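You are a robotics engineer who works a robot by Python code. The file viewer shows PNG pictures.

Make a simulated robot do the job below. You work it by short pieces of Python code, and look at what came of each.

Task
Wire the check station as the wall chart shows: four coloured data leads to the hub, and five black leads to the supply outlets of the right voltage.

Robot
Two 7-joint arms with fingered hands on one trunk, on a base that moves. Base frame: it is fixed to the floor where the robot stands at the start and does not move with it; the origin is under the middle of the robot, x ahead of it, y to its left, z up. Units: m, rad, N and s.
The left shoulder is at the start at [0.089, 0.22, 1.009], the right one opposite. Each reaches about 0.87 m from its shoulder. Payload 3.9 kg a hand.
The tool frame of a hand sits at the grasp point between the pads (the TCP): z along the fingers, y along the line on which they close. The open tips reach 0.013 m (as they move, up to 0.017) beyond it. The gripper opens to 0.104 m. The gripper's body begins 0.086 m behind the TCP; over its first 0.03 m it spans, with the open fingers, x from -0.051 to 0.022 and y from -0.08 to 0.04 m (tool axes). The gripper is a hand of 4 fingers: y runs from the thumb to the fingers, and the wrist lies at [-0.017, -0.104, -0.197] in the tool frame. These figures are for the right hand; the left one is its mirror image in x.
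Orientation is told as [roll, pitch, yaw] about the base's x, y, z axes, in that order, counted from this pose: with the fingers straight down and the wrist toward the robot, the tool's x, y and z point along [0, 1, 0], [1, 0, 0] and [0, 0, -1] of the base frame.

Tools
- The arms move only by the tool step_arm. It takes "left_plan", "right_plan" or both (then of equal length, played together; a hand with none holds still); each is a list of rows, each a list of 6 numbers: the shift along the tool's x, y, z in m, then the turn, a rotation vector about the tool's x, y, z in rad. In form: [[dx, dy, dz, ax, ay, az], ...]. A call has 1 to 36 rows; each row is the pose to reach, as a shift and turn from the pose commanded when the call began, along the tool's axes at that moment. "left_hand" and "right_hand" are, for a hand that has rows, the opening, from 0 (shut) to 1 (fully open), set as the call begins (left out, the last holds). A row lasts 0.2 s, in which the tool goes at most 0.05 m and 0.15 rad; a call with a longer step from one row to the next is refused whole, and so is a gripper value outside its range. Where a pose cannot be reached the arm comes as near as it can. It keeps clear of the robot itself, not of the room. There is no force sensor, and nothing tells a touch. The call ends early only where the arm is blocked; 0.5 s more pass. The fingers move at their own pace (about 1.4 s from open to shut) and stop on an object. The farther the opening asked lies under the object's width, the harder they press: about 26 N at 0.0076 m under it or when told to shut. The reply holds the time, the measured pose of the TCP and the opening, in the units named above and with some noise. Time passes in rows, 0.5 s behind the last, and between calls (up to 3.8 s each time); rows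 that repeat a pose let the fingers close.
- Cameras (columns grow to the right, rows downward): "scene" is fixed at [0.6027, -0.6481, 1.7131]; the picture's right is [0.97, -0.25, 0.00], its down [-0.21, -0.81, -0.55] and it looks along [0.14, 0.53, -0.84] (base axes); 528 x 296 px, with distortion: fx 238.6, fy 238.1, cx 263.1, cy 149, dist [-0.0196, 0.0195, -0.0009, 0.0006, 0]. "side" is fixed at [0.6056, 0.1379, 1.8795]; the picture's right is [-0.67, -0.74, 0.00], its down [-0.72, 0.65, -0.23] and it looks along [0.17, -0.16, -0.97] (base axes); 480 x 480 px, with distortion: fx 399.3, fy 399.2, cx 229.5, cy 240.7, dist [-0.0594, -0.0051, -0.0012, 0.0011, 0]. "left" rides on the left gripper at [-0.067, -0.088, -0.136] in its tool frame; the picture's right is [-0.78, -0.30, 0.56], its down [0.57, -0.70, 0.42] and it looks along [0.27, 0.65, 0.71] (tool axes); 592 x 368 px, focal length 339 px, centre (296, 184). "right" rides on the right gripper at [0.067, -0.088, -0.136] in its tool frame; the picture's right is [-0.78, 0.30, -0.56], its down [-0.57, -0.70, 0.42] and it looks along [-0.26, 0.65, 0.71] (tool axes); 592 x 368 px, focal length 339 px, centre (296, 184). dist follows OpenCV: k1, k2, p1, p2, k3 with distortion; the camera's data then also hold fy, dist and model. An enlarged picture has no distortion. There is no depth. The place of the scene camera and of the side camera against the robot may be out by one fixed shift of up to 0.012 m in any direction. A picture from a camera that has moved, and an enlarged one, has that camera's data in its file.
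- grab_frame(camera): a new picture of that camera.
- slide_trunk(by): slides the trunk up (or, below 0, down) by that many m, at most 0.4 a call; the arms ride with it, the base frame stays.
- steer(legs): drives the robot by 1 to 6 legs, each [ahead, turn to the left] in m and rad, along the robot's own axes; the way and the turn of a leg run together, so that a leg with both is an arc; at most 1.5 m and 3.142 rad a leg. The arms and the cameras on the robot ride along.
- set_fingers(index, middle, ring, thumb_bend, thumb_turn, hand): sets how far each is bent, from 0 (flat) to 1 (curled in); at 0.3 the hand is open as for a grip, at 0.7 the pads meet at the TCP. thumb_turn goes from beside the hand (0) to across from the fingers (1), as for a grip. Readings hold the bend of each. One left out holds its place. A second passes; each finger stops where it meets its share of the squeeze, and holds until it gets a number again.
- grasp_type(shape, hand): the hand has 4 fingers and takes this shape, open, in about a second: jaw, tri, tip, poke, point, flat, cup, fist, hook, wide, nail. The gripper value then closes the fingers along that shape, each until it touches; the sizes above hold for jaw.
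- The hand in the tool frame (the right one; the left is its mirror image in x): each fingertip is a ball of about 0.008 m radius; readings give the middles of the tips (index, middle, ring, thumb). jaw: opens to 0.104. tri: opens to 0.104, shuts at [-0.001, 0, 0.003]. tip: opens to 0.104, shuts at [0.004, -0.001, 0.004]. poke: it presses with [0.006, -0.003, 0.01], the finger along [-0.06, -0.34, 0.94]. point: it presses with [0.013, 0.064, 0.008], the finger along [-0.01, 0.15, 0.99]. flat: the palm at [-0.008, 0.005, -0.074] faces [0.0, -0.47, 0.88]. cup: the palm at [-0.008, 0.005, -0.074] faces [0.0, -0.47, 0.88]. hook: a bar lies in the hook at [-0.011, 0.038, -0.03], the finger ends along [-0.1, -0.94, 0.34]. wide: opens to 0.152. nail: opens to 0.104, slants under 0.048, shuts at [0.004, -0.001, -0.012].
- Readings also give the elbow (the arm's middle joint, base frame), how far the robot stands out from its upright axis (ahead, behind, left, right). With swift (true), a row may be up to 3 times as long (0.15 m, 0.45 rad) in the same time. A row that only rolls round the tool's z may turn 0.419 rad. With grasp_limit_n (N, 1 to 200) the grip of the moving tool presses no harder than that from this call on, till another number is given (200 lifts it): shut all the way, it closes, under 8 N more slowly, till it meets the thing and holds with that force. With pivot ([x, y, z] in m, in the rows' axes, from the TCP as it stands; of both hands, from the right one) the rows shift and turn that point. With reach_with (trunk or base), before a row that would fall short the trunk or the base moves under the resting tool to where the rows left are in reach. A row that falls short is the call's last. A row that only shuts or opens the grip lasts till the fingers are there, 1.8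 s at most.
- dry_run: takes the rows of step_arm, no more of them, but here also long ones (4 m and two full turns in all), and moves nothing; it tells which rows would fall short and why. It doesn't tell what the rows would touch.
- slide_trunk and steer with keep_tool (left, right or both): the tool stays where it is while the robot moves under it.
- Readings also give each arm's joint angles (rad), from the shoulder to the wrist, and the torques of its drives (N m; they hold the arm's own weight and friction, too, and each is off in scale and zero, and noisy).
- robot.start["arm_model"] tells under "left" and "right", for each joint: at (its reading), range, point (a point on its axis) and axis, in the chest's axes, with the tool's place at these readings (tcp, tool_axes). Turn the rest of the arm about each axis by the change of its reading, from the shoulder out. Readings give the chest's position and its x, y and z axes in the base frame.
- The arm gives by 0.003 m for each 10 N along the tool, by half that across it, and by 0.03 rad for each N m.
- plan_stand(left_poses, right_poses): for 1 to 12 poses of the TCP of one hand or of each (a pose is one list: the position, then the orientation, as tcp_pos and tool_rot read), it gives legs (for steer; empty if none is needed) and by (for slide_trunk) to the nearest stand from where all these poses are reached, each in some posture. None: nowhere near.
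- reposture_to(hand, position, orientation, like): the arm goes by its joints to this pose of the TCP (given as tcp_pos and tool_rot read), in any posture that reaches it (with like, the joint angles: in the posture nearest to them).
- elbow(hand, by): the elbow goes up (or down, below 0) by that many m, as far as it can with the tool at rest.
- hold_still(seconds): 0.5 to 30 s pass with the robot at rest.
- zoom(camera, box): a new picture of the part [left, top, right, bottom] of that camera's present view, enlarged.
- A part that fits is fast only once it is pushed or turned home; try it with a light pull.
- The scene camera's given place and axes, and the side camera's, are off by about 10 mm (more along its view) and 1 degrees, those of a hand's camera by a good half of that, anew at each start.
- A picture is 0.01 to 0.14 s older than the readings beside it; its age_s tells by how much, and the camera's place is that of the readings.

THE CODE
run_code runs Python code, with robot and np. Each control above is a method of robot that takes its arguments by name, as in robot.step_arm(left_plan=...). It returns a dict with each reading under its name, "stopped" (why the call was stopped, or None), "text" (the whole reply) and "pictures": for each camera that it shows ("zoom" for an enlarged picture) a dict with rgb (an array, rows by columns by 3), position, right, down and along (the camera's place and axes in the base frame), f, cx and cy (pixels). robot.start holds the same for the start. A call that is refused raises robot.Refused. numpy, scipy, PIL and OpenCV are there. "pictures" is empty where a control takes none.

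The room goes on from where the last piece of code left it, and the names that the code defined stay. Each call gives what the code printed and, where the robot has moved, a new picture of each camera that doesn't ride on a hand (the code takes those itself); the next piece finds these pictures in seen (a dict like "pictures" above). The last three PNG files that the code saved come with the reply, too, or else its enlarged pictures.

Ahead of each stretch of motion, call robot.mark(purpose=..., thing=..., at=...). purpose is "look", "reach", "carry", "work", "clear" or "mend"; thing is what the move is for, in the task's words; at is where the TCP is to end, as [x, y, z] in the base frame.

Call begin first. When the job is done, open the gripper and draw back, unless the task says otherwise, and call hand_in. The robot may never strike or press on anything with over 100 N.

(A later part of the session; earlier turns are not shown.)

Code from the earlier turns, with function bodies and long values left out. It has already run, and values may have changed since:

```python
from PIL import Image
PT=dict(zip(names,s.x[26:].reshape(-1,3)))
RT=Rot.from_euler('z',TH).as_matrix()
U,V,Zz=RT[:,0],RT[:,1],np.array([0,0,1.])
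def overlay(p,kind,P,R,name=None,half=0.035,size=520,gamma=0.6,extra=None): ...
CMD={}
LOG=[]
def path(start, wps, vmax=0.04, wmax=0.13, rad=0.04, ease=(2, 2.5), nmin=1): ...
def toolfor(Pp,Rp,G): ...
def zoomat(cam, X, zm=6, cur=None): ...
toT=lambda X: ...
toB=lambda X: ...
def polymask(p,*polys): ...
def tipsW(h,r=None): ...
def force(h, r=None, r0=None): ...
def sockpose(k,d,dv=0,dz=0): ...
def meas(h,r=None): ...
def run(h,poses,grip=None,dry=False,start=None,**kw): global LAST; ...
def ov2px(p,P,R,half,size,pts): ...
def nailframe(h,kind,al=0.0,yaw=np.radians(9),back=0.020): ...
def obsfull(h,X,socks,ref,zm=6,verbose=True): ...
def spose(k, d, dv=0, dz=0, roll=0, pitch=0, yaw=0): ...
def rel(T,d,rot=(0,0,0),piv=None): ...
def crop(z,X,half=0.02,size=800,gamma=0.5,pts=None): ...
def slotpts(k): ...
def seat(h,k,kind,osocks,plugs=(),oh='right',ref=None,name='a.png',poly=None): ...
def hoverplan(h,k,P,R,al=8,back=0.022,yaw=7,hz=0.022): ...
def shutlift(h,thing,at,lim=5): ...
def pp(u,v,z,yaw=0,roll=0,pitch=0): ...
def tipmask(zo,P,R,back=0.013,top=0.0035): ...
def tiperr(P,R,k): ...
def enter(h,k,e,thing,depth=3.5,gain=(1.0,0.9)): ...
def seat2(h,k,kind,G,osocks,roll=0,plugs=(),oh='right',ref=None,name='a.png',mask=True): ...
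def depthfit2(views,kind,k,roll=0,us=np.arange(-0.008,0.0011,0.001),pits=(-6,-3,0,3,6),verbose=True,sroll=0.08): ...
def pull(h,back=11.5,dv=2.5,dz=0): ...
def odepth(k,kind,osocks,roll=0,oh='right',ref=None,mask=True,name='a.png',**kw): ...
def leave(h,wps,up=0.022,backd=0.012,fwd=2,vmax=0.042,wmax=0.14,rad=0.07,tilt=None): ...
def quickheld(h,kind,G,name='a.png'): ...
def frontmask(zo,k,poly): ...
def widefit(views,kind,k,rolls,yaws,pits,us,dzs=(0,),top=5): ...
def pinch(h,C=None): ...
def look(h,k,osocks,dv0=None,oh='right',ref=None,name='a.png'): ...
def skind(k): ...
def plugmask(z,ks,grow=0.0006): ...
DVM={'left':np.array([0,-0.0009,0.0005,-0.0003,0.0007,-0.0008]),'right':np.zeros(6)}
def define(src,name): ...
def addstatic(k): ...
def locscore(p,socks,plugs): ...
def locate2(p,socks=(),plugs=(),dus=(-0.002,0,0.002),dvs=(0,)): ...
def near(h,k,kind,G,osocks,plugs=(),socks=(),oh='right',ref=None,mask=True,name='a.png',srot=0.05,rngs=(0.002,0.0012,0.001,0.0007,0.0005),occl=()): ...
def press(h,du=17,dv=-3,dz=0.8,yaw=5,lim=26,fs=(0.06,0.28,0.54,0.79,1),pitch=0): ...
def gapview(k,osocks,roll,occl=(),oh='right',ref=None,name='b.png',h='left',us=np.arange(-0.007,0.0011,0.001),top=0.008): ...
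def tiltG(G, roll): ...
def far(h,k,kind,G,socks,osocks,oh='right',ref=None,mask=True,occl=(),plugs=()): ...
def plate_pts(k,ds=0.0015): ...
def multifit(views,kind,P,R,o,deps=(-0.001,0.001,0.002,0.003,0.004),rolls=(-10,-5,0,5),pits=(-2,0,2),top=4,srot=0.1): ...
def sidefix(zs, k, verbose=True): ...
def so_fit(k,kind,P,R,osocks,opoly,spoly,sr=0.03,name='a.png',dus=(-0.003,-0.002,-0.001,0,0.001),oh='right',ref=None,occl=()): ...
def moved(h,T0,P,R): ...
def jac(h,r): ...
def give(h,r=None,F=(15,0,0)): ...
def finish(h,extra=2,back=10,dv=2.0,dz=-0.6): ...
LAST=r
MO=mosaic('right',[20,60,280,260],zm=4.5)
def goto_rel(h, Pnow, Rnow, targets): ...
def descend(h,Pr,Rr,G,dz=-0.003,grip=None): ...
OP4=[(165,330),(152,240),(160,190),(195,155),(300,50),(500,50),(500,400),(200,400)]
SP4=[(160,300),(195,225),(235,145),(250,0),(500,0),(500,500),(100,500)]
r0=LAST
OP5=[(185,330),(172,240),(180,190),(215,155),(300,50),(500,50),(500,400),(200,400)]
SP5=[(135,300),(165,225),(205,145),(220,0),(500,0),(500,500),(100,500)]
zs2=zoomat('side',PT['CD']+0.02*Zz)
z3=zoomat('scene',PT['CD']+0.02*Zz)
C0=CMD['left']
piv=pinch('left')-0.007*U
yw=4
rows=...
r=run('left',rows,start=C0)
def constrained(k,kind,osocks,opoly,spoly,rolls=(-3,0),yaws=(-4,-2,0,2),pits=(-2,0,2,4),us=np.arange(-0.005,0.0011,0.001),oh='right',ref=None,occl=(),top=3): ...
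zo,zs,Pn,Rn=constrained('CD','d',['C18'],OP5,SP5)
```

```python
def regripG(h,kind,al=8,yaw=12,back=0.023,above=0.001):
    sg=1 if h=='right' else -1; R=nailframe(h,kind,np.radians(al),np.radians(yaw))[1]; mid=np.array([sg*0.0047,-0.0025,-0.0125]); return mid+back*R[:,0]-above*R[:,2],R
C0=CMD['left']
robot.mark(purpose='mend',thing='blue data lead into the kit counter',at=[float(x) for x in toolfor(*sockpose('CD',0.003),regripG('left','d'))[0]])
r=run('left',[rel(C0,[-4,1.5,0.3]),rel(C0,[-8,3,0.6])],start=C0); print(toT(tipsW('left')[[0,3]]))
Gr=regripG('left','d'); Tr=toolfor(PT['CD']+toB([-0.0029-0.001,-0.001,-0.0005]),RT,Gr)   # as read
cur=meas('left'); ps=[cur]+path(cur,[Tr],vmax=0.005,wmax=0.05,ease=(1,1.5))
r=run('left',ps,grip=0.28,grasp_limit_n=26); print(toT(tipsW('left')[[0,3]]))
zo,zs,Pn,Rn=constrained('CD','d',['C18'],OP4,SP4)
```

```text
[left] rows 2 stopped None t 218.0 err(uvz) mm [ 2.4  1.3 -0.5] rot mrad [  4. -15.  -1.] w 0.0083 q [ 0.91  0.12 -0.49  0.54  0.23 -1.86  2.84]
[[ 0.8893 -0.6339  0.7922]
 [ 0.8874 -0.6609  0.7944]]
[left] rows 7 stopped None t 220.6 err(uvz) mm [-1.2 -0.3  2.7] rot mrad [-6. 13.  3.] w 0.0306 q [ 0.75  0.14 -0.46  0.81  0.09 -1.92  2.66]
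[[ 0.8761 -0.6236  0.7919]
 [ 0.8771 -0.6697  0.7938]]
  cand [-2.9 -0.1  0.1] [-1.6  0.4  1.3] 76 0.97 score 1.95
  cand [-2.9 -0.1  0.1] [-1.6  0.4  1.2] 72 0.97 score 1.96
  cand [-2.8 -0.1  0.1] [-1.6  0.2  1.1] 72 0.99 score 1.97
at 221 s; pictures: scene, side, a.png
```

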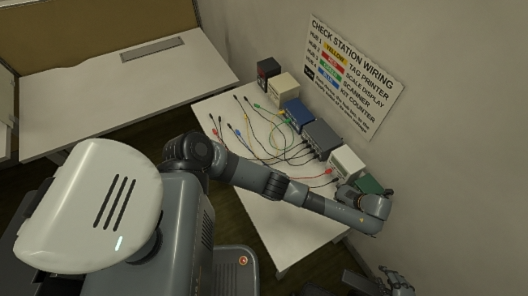

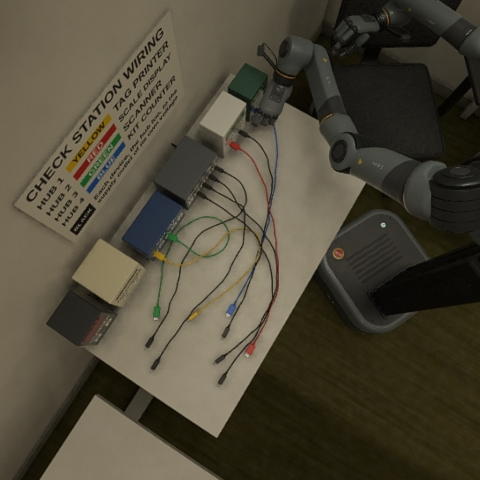

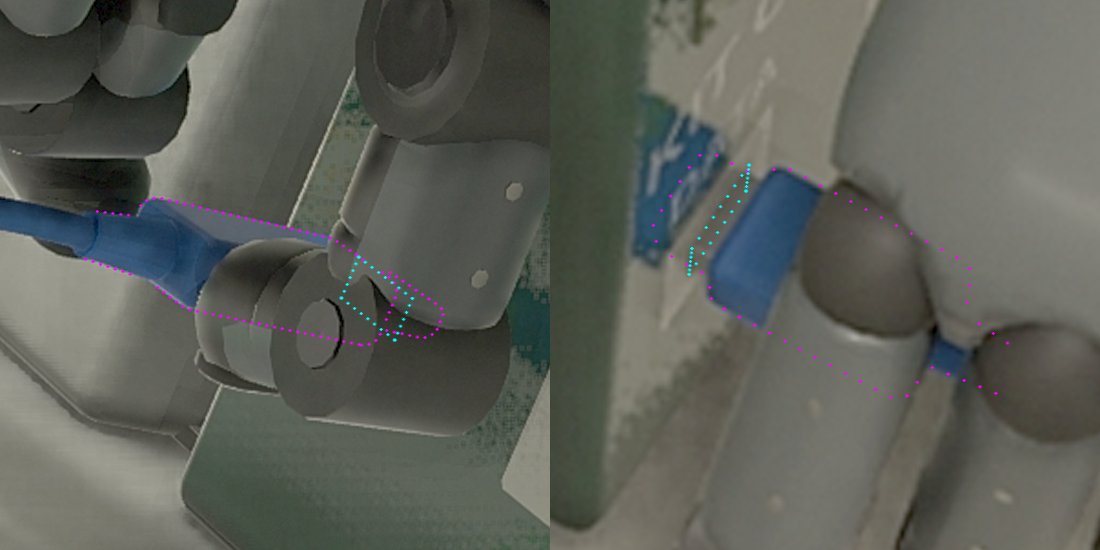

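```python
import inspect
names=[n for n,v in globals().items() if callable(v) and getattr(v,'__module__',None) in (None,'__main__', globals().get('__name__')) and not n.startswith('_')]
print(names)
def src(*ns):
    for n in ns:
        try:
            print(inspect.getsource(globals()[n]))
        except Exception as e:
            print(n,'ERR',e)
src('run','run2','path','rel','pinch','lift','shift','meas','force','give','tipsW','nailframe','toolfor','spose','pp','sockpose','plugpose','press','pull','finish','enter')
```

```text
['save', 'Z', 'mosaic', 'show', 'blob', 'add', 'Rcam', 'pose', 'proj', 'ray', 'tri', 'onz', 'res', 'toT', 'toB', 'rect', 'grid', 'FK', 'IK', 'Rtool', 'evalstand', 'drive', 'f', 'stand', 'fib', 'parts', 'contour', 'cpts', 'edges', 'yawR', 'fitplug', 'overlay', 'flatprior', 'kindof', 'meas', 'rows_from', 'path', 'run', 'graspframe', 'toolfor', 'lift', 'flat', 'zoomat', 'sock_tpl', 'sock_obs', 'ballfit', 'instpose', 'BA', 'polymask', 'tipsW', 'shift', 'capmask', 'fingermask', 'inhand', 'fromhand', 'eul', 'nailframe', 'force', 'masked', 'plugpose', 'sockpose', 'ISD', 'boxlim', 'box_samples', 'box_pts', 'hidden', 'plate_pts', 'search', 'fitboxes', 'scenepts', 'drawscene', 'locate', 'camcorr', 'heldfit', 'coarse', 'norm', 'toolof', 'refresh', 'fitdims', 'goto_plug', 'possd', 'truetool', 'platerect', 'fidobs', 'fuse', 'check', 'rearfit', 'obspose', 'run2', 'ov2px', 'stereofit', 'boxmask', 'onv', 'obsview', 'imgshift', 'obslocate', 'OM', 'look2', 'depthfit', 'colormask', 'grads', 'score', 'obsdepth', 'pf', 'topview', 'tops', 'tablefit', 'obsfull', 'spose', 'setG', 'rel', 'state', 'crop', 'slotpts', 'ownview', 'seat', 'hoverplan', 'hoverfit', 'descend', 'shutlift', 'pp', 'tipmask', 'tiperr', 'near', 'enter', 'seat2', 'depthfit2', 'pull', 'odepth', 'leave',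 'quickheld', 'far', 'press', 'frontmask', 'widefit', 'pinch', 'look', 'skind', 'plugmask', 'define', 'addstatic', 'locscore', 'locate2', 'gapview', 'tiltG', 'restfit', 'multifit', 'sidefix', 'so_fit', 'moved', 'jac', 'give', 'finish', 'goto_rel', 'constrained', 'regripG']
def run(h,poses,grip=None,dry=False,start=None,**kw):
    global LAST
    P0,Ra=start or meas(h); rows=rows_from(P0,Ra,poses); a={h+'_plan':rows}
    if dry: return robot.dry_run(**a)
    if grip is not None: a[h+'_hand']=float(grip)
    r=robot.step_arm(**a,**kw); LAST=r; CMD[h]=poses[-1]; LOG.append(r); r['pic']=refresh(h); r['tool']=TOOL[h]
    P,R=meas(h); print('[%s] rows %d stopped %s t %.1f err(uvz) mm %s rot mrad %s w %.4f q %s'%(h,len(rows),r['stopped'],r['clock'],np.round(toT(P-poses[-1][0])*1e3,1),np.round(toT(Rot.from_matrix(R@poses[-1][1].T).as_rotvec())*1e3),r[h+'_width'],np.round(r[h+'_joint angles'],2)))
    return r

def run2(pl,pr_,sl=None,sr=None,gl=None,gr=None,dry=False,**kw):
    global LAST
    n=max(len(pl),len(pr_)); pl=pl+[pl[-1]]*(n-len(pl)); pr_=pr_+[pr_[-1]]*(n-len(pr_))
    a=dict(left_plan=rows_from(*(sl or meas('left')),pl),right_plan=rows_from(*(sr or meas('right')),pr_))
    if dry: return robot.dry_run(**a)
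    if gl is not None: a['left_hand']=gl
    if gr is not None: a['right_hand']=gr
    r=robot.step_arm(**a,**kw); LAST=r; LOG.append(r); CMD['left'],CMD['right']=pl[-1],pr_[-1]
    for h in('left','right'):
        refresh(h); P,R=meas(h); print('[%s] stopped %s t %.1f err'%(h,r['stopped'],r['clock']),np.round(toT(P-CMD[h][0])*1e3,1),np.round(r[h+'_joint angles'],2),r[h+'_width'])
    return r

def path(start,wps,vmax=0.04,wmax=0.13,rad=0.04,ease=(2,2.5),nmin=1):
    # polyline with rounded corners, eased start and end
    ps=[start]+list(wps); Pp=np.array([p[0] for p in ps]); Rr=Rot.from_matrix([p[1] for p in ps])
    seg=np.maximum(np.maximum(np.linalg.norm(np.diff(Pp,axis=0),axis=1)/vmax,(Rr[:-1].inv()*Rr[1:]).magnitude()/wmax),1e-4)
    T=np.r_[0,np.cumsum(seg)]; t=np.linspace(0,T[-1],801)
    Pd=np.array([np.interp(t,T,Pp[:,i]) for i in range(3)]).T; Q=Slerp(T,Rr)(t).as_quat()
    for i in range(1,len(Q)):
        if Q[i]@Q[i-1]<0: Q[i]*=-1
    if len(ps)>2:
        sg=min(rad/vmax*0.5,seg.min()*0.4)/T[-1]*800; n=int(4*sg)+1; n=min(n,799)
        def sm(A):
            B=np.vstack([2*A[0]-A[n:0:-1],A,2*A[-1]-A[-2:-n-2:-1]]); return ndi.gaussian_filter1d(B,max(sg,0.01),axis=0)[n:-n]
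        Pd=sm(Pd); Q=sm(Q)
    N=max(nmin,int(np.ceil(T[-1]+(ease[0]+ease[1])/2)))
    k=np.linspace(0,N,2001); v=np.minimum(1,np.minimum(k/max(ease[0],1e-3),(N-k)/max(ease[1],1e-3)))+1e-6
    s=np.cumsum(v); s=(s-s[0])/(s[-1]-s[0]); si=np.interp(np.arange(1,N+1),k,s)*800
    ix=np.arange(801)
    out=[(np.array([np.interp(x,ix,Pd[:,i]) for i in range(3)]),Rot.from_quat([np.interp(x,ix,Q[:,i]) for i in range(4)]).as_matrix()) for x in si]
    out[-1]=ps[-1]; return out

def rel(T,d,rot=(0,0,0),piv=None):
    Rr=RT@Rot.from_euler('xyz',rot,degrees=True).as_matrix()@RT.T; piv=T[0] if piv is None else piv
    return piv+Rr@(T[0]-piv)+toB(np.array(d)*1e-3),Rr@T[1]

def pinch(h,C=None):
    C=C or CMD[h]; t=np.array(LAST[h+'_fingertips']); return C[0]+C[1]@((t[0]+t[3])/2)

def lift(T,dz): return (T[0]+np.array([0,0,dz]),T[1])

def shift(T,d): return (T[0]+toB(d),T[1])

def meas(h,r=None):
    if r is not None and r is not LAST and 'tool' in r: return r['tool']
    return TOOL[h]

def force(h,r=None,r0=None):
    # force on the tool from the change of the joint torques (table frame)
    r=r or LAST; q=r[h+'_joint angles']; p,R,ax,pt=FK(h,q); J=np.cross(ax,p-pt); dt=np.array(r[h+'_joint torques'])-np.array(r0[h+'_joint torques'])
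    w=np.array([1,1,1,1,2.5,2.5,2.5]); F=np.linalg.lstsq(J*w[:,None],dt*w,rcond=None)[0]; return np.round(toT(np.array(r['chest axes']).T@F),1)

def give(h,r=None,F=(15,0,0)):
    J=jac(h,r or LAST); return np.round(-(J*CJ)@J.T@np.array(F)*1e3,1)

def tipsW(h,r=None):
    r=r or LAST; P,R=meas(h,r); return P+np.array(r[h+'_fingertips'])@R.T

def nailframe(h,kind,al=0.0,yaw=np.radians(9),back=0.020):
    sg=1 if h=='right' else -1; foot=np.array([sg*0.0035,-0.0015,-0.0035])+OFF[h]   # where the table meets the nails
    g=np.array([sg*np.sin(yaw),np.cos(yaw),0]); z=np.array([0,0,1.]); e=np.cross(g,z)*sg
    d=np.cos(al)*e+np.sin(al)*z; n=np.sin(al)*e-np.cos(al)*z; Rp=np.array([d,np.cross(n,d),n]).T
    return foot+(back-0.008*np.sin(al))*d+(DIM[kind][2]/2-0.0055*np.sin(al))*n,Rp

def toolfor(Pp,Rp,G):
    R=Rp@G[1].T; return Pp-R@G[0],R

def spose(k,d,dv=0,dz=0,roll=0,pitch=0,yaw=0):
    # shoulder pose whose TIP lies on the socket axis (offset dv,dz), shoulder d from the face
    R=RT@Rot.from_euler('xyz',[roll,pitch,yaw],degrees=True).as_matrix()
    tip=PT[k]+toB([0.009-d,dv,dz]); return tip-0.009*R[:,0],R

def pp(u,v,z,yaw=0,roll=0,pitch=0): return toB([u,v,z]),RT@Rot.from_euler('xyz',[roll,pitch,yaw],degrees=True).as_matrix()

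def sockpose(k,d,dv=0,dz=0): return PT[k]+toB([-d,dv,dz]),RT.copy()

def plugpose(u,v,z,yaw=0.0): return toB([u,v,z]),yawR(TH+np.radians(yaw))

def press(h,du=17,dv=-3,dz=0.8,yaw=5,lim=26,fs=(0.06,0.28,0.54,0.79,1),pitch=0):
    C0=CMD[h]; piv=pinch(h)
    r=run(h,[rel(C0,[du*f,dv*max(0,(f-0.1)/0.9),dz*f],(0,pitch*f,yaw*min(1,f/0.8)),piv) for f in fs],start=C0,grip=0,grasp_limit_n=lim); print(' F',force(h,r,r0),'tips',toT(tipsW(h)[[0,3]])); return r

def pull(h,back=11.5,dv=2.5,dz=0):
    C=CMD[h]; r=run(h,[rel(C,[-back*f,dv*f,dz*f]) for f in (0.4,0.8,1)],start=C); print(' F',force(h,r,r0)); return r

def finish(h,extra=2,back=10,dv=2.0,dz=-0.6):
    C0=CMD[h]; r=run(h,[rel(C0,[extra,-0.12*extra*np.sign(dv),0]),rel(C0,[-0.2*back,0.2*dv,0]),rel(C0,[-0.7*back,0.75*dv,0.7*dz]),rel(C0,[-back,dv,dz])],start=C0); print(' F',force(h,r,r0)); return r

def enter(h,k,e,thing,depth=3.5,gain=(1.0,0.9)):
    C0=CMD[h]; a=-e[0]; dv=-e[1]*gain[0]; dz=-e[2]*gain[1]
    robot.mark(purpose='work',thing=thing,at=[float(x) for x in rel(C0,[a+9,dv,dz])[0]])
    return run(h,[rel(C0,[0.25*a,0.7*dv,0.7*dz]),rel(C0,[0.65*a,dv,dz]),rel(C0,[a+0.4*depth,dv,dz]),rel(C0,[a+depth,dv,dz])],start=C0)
at 221 s; pictures: none, as the robot has not moved
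```

```python
print({k:v for k,v in LAST.items() if k not in('text','pictures','pic','tool')})
print('CMD',toT(CMD['left'][0]),'meas',toT(meas('left')[0]))
print('tips',toT(tipsW('left')))
print('PT CD',toT(PT['CD']))
print(OP5,SP5)
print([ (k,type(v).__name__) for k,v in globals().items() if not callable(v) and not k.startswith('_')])
zo,zs,Pn,Rn=constrained('CD','d',['C18'],OP5,SP5)
zp=zoomat('left',PT['CD']-0.02*U,zm=4); zp['dv']=DVM['left']
Image.fromarray(crop(zp,PT['CD']-0.02*U,0.035,700)).save('b.png')
```

```text
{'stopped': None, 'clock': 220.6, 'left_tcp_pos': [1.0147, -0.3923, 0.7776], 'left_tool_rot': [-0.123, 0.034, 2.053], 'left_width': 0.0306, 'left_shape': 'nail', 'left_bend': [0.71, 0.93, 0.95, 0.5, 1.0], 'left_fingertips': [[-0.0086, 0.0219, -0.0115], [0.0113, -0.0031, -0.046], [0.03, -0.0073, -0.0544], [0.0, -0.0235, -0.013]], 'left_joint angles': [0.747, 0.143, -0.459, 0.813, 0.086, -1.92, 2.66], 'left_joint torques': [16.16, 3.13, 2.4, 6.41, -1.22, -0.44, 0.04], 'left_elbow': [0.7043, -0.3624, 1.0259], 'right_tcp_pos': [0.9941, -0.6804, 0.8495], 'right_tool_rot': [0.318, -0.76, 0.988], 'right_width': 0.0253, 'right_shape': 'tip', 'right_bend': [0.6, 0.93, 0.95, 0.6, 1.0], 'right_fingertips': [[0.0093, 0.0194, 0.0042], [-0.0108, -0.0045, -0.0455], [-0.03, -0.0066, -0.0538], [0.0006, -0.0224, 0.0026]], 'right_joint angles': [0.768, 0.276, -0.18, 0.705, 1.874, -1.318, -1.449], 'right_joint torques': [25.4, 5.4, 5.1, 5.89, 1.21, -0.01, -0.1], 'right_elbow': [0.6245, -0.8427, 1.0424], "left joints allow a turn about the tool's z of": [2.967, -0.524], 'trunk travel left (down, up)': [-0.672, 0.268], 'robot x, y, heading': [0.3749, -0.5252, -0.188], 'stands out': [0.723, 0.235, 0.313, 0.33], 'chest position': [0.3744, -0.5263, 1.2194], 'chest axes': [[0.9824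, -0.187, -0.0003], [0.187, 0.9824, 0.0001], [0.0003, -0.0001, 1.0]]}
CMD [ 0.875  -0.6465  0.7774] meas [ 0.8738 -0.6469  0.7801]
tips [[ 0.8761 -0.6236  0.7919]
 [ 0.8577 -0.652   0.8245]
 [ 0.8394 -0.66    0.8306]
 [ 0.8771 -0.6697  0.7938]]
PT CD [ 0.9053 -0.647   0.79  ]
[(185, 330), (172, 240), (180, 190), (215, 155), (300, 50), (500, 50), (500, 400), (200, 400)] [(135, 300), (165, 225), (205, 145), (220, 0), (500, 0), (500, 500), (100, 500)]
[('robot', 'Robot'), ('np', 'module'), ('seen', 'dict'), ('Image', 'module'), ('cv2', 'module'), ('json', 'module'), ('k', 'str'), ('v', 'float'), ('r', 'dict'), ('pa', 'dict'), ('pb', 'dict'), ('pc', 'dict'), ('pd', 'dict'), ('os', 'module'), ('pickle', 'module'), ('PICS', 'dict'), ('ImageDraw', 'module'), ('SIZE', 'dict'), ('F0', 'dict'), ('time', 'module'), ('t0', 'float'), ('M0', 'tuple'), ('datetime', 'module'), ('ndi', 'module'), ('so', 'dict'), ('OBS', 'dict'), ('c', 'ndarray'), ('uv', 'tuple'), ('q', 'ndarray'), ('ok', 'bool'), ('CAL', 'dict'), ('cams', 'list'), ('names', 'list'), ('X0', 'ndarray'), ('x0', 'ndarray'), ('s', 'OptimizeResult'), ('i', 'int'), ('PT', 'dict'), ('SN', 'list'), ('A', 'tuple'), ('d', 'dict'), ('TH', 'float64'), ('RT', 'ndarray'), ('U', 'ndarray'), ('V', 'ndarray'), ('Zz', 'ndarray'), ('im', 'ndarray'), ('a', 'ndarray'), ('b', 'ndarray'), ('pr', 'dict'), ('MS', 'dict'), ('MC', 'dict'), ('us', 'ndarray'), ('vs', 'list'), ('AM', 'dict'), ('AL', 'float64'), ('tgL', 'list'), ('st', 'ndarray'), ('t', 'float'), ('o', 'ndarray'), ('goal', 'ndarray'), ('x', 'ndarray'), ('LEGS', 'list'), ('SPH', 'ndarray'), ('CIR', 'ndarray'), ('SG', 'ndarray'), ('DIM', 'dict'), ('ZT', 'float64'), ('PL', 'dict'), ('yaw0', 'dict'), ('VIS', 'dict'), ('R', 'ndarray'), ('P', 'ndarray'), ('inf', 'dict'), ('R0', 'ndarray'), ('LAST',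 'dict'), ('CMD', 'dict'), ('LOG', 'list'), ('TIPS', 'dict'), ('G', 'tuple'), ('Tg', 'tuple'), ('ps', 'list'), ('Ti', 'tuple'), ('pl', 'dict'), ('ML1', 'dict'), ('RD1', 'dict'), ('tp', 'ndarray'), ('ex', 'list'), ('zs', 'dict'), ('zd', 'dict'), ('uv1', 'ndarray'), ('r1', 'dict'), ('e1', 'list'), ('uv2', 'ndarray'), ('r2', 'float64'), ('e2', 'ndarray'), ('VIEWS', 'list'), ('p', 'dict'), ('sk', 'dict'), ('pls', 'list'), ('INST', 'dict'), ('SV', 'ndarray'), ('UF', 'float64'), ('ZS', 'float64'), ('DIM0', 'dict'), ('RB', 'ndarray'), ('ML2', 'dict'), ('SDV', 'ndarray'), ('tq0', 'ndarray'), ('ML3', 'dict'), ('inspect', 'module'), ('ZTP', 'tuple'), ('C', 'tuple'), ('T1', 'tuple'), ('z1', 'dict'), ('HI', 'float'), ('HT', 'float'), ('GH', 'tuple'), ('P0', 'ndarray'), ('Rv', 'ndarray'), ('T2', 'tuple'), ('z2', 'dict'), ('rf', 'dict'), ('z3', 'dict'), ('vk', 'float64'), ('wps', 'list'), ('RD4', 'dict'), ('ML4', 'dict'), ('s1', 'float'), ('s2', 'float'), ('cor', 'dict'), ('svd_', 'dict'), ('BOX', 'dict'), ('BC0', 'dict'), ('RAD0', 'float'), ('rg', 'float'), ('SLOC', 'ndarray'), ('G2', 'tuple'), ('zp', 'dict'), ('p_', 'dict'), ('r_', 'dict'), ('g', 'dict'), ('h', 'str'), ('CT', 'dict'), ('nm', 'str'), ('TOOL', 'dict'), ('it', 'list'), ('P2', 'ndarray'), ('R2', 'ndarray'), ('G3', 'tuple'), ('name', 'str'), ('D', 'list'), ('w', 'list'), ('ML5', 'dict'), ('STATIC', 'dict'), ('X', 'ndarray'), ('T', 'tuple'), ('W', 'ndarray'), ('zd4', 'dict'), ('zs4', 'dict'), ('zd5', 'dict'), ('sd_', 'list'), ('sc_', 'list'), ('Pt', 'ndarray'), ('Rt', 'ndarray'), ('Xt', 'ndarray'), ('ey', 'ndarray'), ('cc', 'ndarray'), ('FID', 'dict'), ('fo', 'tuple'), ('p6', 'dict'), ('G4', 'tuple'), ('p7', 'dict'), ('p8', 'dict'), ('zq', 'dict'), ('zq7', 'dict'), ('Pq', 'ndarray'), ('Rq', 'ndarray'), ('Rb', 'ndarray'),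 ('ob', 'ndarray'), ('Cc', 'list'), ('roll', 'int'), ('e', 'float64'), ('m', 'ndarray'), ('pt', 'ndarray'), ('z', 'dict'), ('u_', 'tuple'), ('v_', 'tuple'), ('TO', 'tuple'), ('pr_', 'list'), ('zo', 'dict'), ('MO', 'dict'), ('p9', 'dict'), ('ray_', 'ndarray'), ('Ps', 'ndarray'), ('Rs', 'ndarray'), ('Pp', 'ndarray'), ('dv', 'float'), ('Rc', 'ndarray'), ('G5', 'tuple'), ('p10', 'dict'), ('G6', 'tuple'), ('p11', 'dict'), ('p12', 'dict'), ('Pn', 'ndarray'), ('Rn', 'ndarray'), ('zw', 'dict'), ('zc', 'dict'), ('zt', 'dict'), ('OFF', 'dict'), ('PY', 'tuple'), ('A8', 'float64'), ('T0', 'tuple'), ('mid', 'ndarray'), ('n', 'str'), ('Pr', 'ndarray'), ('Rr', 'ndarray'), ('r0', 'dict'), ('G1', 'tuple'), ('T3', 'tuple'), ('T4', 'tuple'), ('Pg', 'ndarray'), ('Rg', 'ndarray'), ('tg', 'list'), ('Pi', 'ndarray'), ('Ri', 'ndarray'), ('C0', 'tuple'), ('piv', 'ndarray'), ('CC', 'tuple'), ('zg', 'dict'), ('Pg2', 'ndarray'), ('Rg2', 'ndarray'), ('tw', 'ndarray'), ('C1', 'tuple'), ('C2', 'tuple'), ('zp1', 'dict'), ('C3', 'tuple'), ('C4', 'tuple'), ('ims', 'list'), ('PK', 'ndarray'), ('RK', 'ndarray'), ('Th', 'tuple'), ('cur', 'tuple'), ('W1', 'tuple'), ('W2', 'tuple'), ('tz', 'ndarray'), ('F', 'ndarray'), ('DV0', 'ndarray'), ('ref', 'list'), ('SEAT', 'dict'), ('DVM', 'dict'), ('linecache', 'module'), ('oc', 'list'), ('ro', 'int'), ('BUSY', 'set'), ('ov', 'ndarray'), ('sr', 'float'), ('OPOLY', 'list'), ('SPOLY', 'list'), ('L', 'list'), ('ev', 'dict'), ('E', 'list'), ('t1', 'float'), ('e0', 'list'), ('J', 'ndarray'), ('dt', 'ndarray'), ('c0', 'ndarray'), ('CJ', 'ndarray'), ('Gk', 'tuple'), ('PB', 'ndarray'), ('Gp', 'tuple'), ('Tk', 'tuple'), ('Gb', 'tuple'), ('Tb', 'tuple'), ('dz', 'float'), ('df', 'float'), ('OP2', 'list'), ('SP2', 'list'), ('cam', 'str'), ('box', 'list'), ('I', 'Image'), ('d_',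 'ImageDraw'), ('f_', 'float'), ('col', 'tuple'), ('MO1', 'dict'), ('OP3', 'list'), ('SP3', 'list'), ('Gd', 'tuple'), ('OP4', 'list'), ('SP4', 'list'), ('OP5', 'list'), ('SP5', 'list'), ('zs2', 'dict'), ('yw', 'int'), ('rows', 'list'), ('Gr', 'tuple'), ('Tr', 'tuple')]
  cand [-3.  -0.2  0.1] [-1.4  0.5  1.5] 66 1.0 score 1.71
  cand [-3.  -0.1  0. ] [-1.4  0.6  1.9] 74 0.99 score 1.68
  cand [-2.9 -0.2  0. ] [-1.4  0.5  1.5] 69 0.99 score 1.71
at 221 s; pictures: a.png, b.png
```

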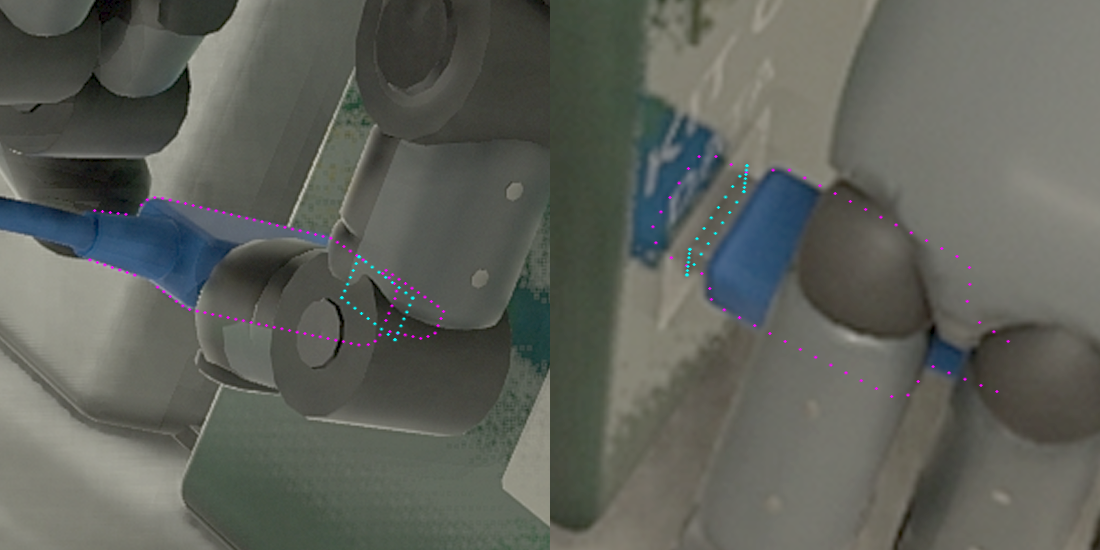

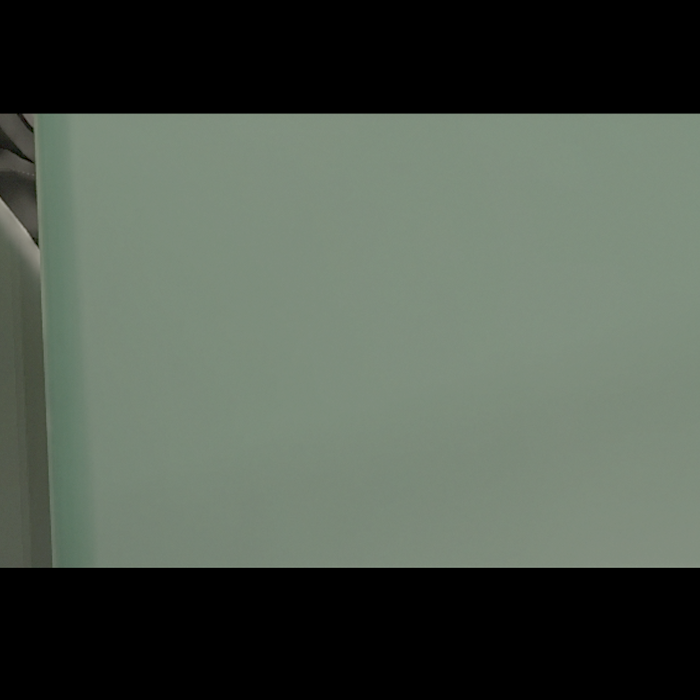

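```python
for r_ in LOG[-6:]:
    print(r_['clock'],r_['stopped'],np.round(toT(r_['tool'][0]),4) if 'tool' in r_ else None,r_['left_joint angles'],r_['left_joint torques'],r_['chest position'],r_['left_width'])
print(force('left',LAST,r0))
X=meas('left')[0]+0.06*Zz
z1=zoomat('scene',X,zm=4); z2=zoomat('side',X,zm=3); z3=robot.grab_frame(camera='right')['pictures']['right']
Image.fromarray(z1['rgb']).resize((1056,592),Image.BICUBIC).save('a.png'); Image.fromarray(z2['rgb']).resize((800,800),Image.BICUBIC).save('b.png'); Image.fromarray(((z3['rgb']/255.)**0.6*255).astype(np.uint8)).resize((1184,736),Image.BICUBIC).save('c.png')
```

```text
212.4 None [ 0.8692 -0.6445  0.7815] [0.735, 0.005, -0.171, 0.766, -0.239, -1.909, 2.608] [16.36, 2.04, 0.5, 7.51, -1.3, -0.47, 0.02] [0.3748, -0.526, 1.2196] 0.0117
213.9 None [ 0.8753 -0.6442  0.7818] [0.768, 0.012, -0.169, 0.712, -0.225, -1.887, 2.609] [18.39, 3.52, 0.41, 7.54, -1.64, 0.15, 0.06] [0.3742, -0.5259, 1.2196] 0.0118
215.3 None [ 0.8863 -0.6463  0.7818] [0.925, 0.014, -0.154, 0.45, -0.15, -1.81, 2.695] [25.12, 6.3, -1.22, 11.22, -2.92, 3.17, 0.17] [0.3719, -0.5254, 1.2188] 0.0085
216.3 None [ 0.8894 -0.65    0.7799] [1.052, 0.051, -0.513, 0.244, 0.279, -1.709, 2.831] [30.34, 7.99, -1.09, 12.76, -4.0, 6.59, -0.3] [0.3665, -0.5259, 1.2195] 0.0084
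218.0 None [ 0.8879 -0.6471  0.7802] [0.911, 0.117, -0.49, 0.539, 0.23, -1.862, 2.84] [18.86, 4.07, 1.75, 5.32, -1.19, -1.17, 0.1] [0.3747, -0.5264, 1.2198] 0.0083
220.6 None [ 0.8738 -0.6469  0.7801] [0.747, 0.143, -0.459, 0.813, 0.086, -1.92, 2.66] [16.16, 3.13, 2.4, 6.41, -1.22, -0.44, 0.04] [0.3744, -0.5263, 1.2194] 0.0306
[ 1.2  1.4 -1.3]
at 221 s; pictures: a.png, b.png, c.png
```

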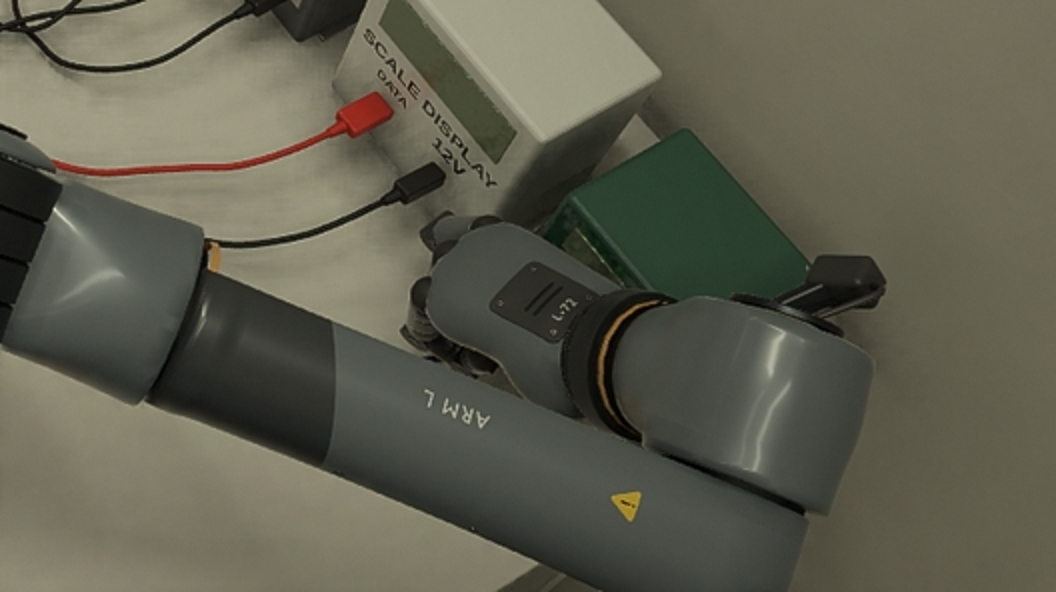

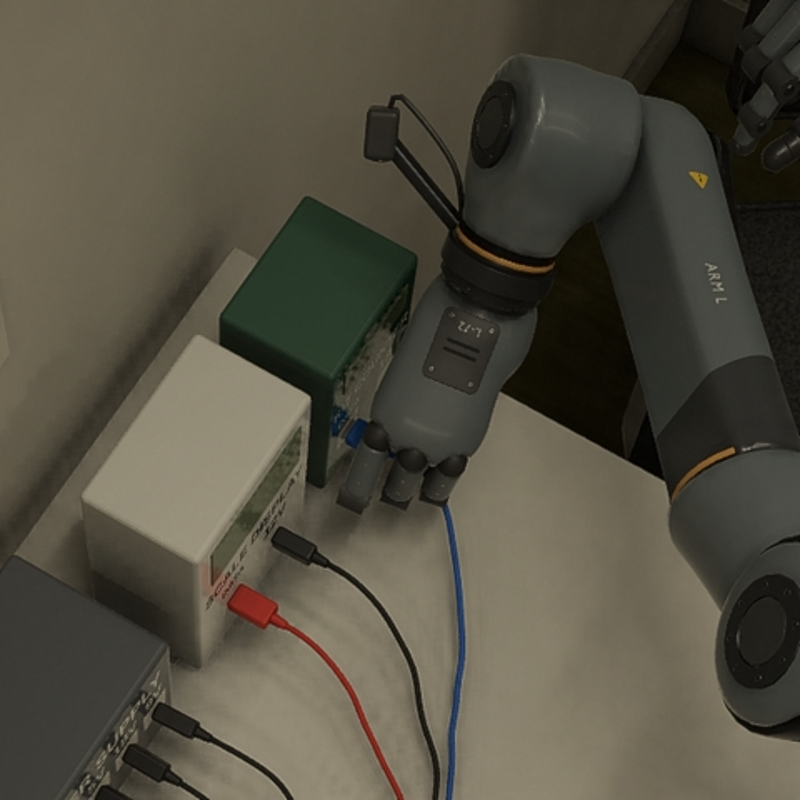

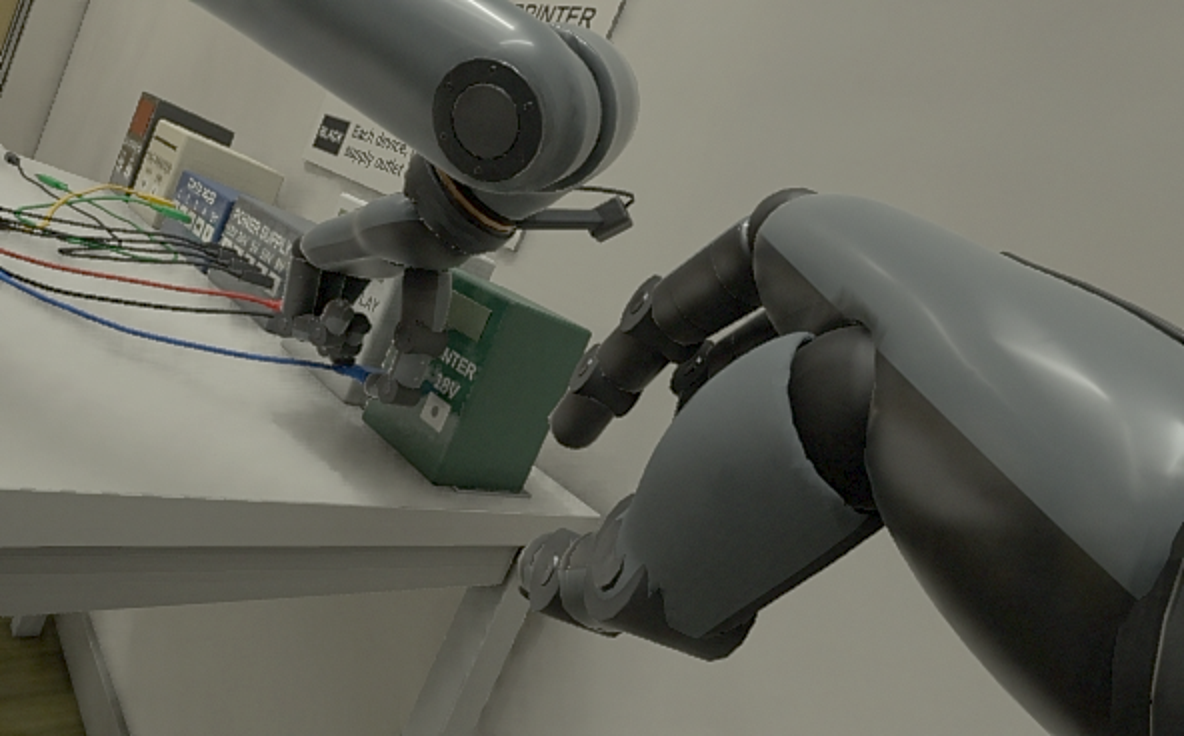

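```python
h='left'; CMD[h]=meas(h); C0=CMD[h]
robot.mark(purpose='mend',thing='blue data lead into the kit counter',at=[float(x) for x in rel(C0,[12,-1,-2])[0]])
run(h,[rel(C0,[1.5,-0.3,-1.3]),rel(C0,[2.5,-0.5,-2.2])],start=C0); print(toT(tipsW(h)[[0,3]]))
r0=LAST
C0=CMD[h]; run(h,[C0],start=C0,grip=0,grasp_limit_n=26); print(force(h,LAST,r0),toT(tipsW(h)[[0,3]]))
zo,zs,Pn,Rn=constrained('CD','d',['C18'],OP5,SP5)
```

```text
[left] rows 2 stopped None t 221.3 err(uvz) mm [ 1.9 -1.2 -1.1] rot mrad [-0. -2.  2.] w 0.0306 q [ 0.76  0.14 -0.46  0.78  0.09 -1.9   2.66]
[[ 0.8804 -0.6252  0.7885]
 [ 0.8815 -0.6714  0.7904]]
[left] rows 1 stopped None t 222.6 err(uvz) mm [ 0.9  1.8 -1.8] rot mrad [ 0. -0.  3.] w 0.0123 q [ 0.76  0.14 -0.46  0.78  0.09 -1.9   2.66]
[ 1.1 -1.   0. ] [[ 0.8811 -0.6333  0.7882]
 [ 0.8795 -0.6593  0.7906]]
  cand [-3.  -0.1  0.2] [-1.2  1.   1.4] 71 0.96 score 1.59
  cand [-2.9 -0.1  0.1] [-0.8  1.1  1.2] 68 0.99 score 1.60
  cand [-3.1 -0.2  0.1] [-0.7  1.3  1.8] 69 0.97 score 1.59
at 223 s; pictures: scene, side, a.png
```

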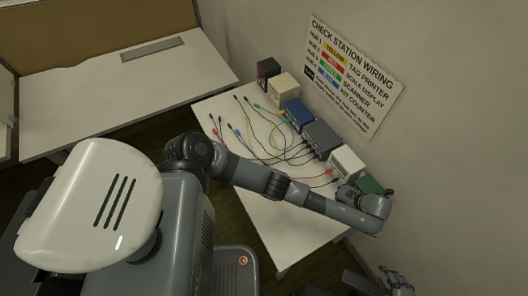

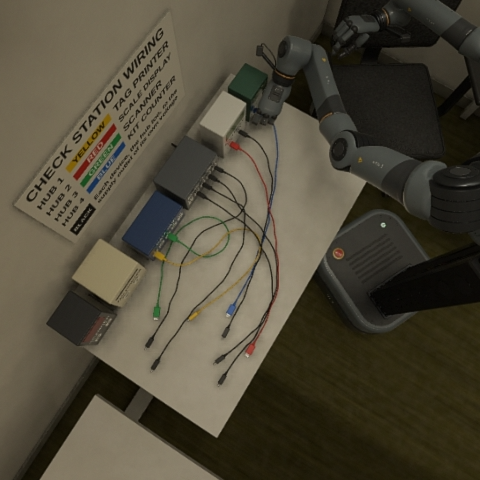

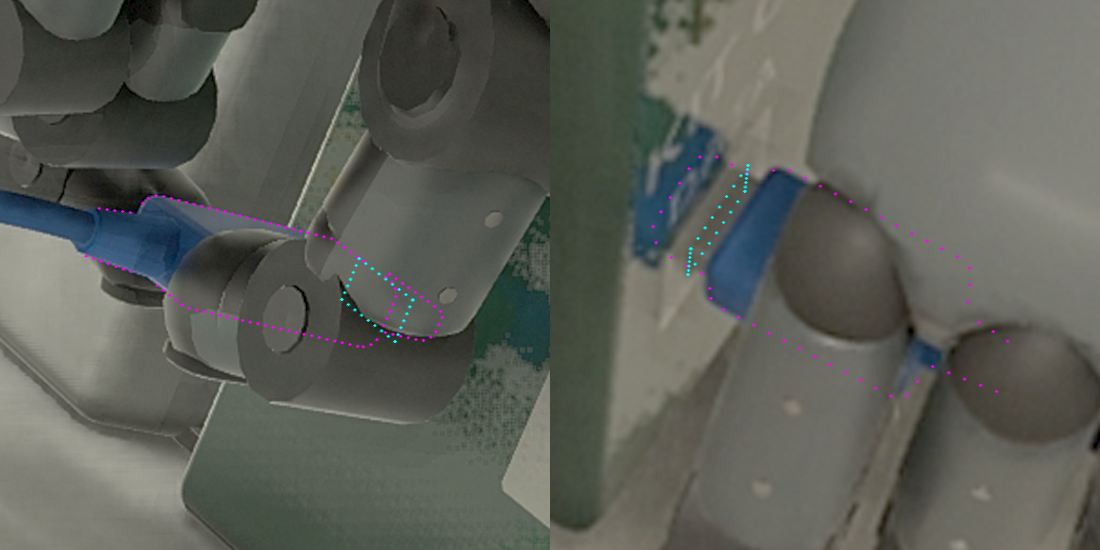

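```python
r0=LAST
robot.mark(purpose='work',thing='blue data lead into the kit counter',at=[float(x) for x in rel(CMD['left'],[6,-1,0])[0]])
r=press('left',du=14,dv=-2.6,dz=0.6,yaw=3.5)
zo,zs,Pn,Rn=constrained('CD','d',['C18'],OP5,SP5)
```

```text
[left] rows 5 stopped None t 224.0 err(uvz) mm [-5.2  3.5 -2.7] rot mrad [-0.  5.  5.] w 0.0102 q [ 0.86  0.11 -0.45  0.6   0.14 -1.85  2.7 ]
 F [13.5 -5.9 -0.1] tips [[ 0.8882 -0.6342  0.788 ]
 [ 0.8843 -0.6611  0.7912]]
  cand [-0.  -0.2 -0. ] [-1.5 -0.4  1. ] 60 0.97 score 1.59
  cand [-0.  -0.1 -0. ] [-1.6 -0.3  1.1] 58 0.98 score 1.59
  cand [ 0.1 -0.1 -0. ] [-1.6 -0.6  0.4] 59 0.97 score 1.57
at 224 s; pictures: scene, side, a.png
```

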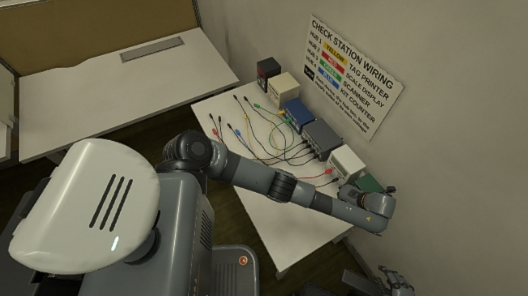

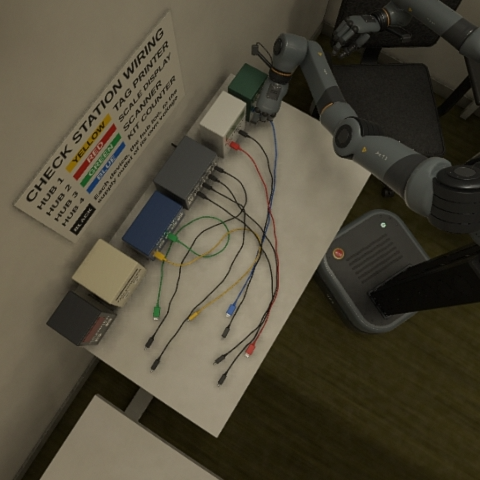

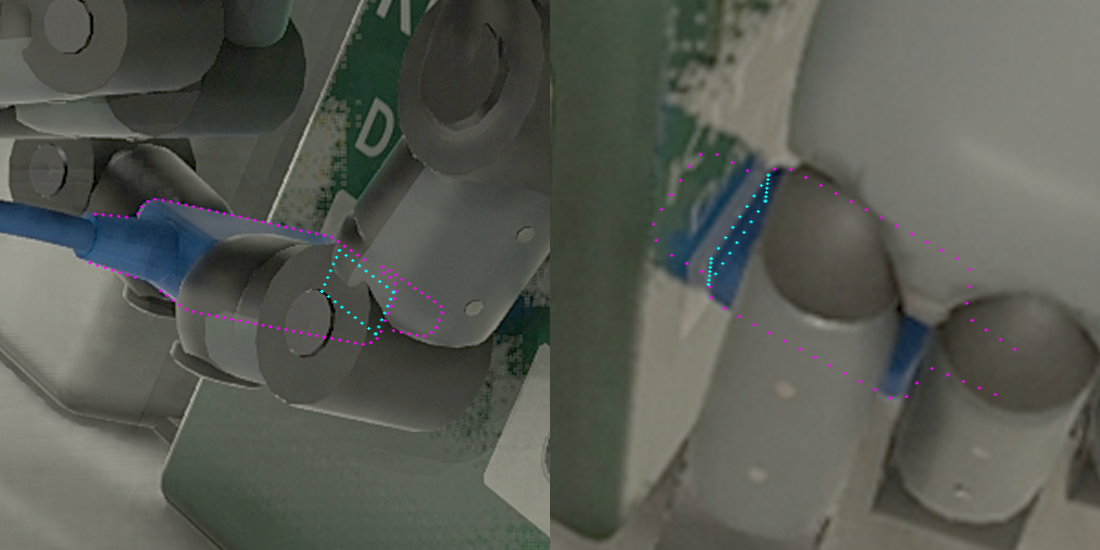

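```python
r=pull('left',back=10.5,dv=2.4)
zo,zs,Pn,Rn=constrained('CD','d',['C18'],OP5,SP5)
```

```text
[left] rows 3 stopped None t 224.9 err(uvz) mm [ 2.2  1.  -1.8] rot mrad [-2. -2. -1.] w 0.0101 q [ 0.81  0.12 -0.44  0.69  0.11 -1.88  2.7 ]
 F [-3.5 -1.1 -0.4]
  cand [ 0.  -0.2  0. ] [-1.9 -0.1  0.4] 62 0.98 score 1.56
  cand [ 0.  -0.2  0. ] [-1.8 -0.1  0.6] 62 0.98 score 1.51
  cand [ 0.  -0.2  0. ] [-1.8 -0.1  0.5] 62 1.0 score 1.54
at 225 s; pictures: scene, side, a.png
```

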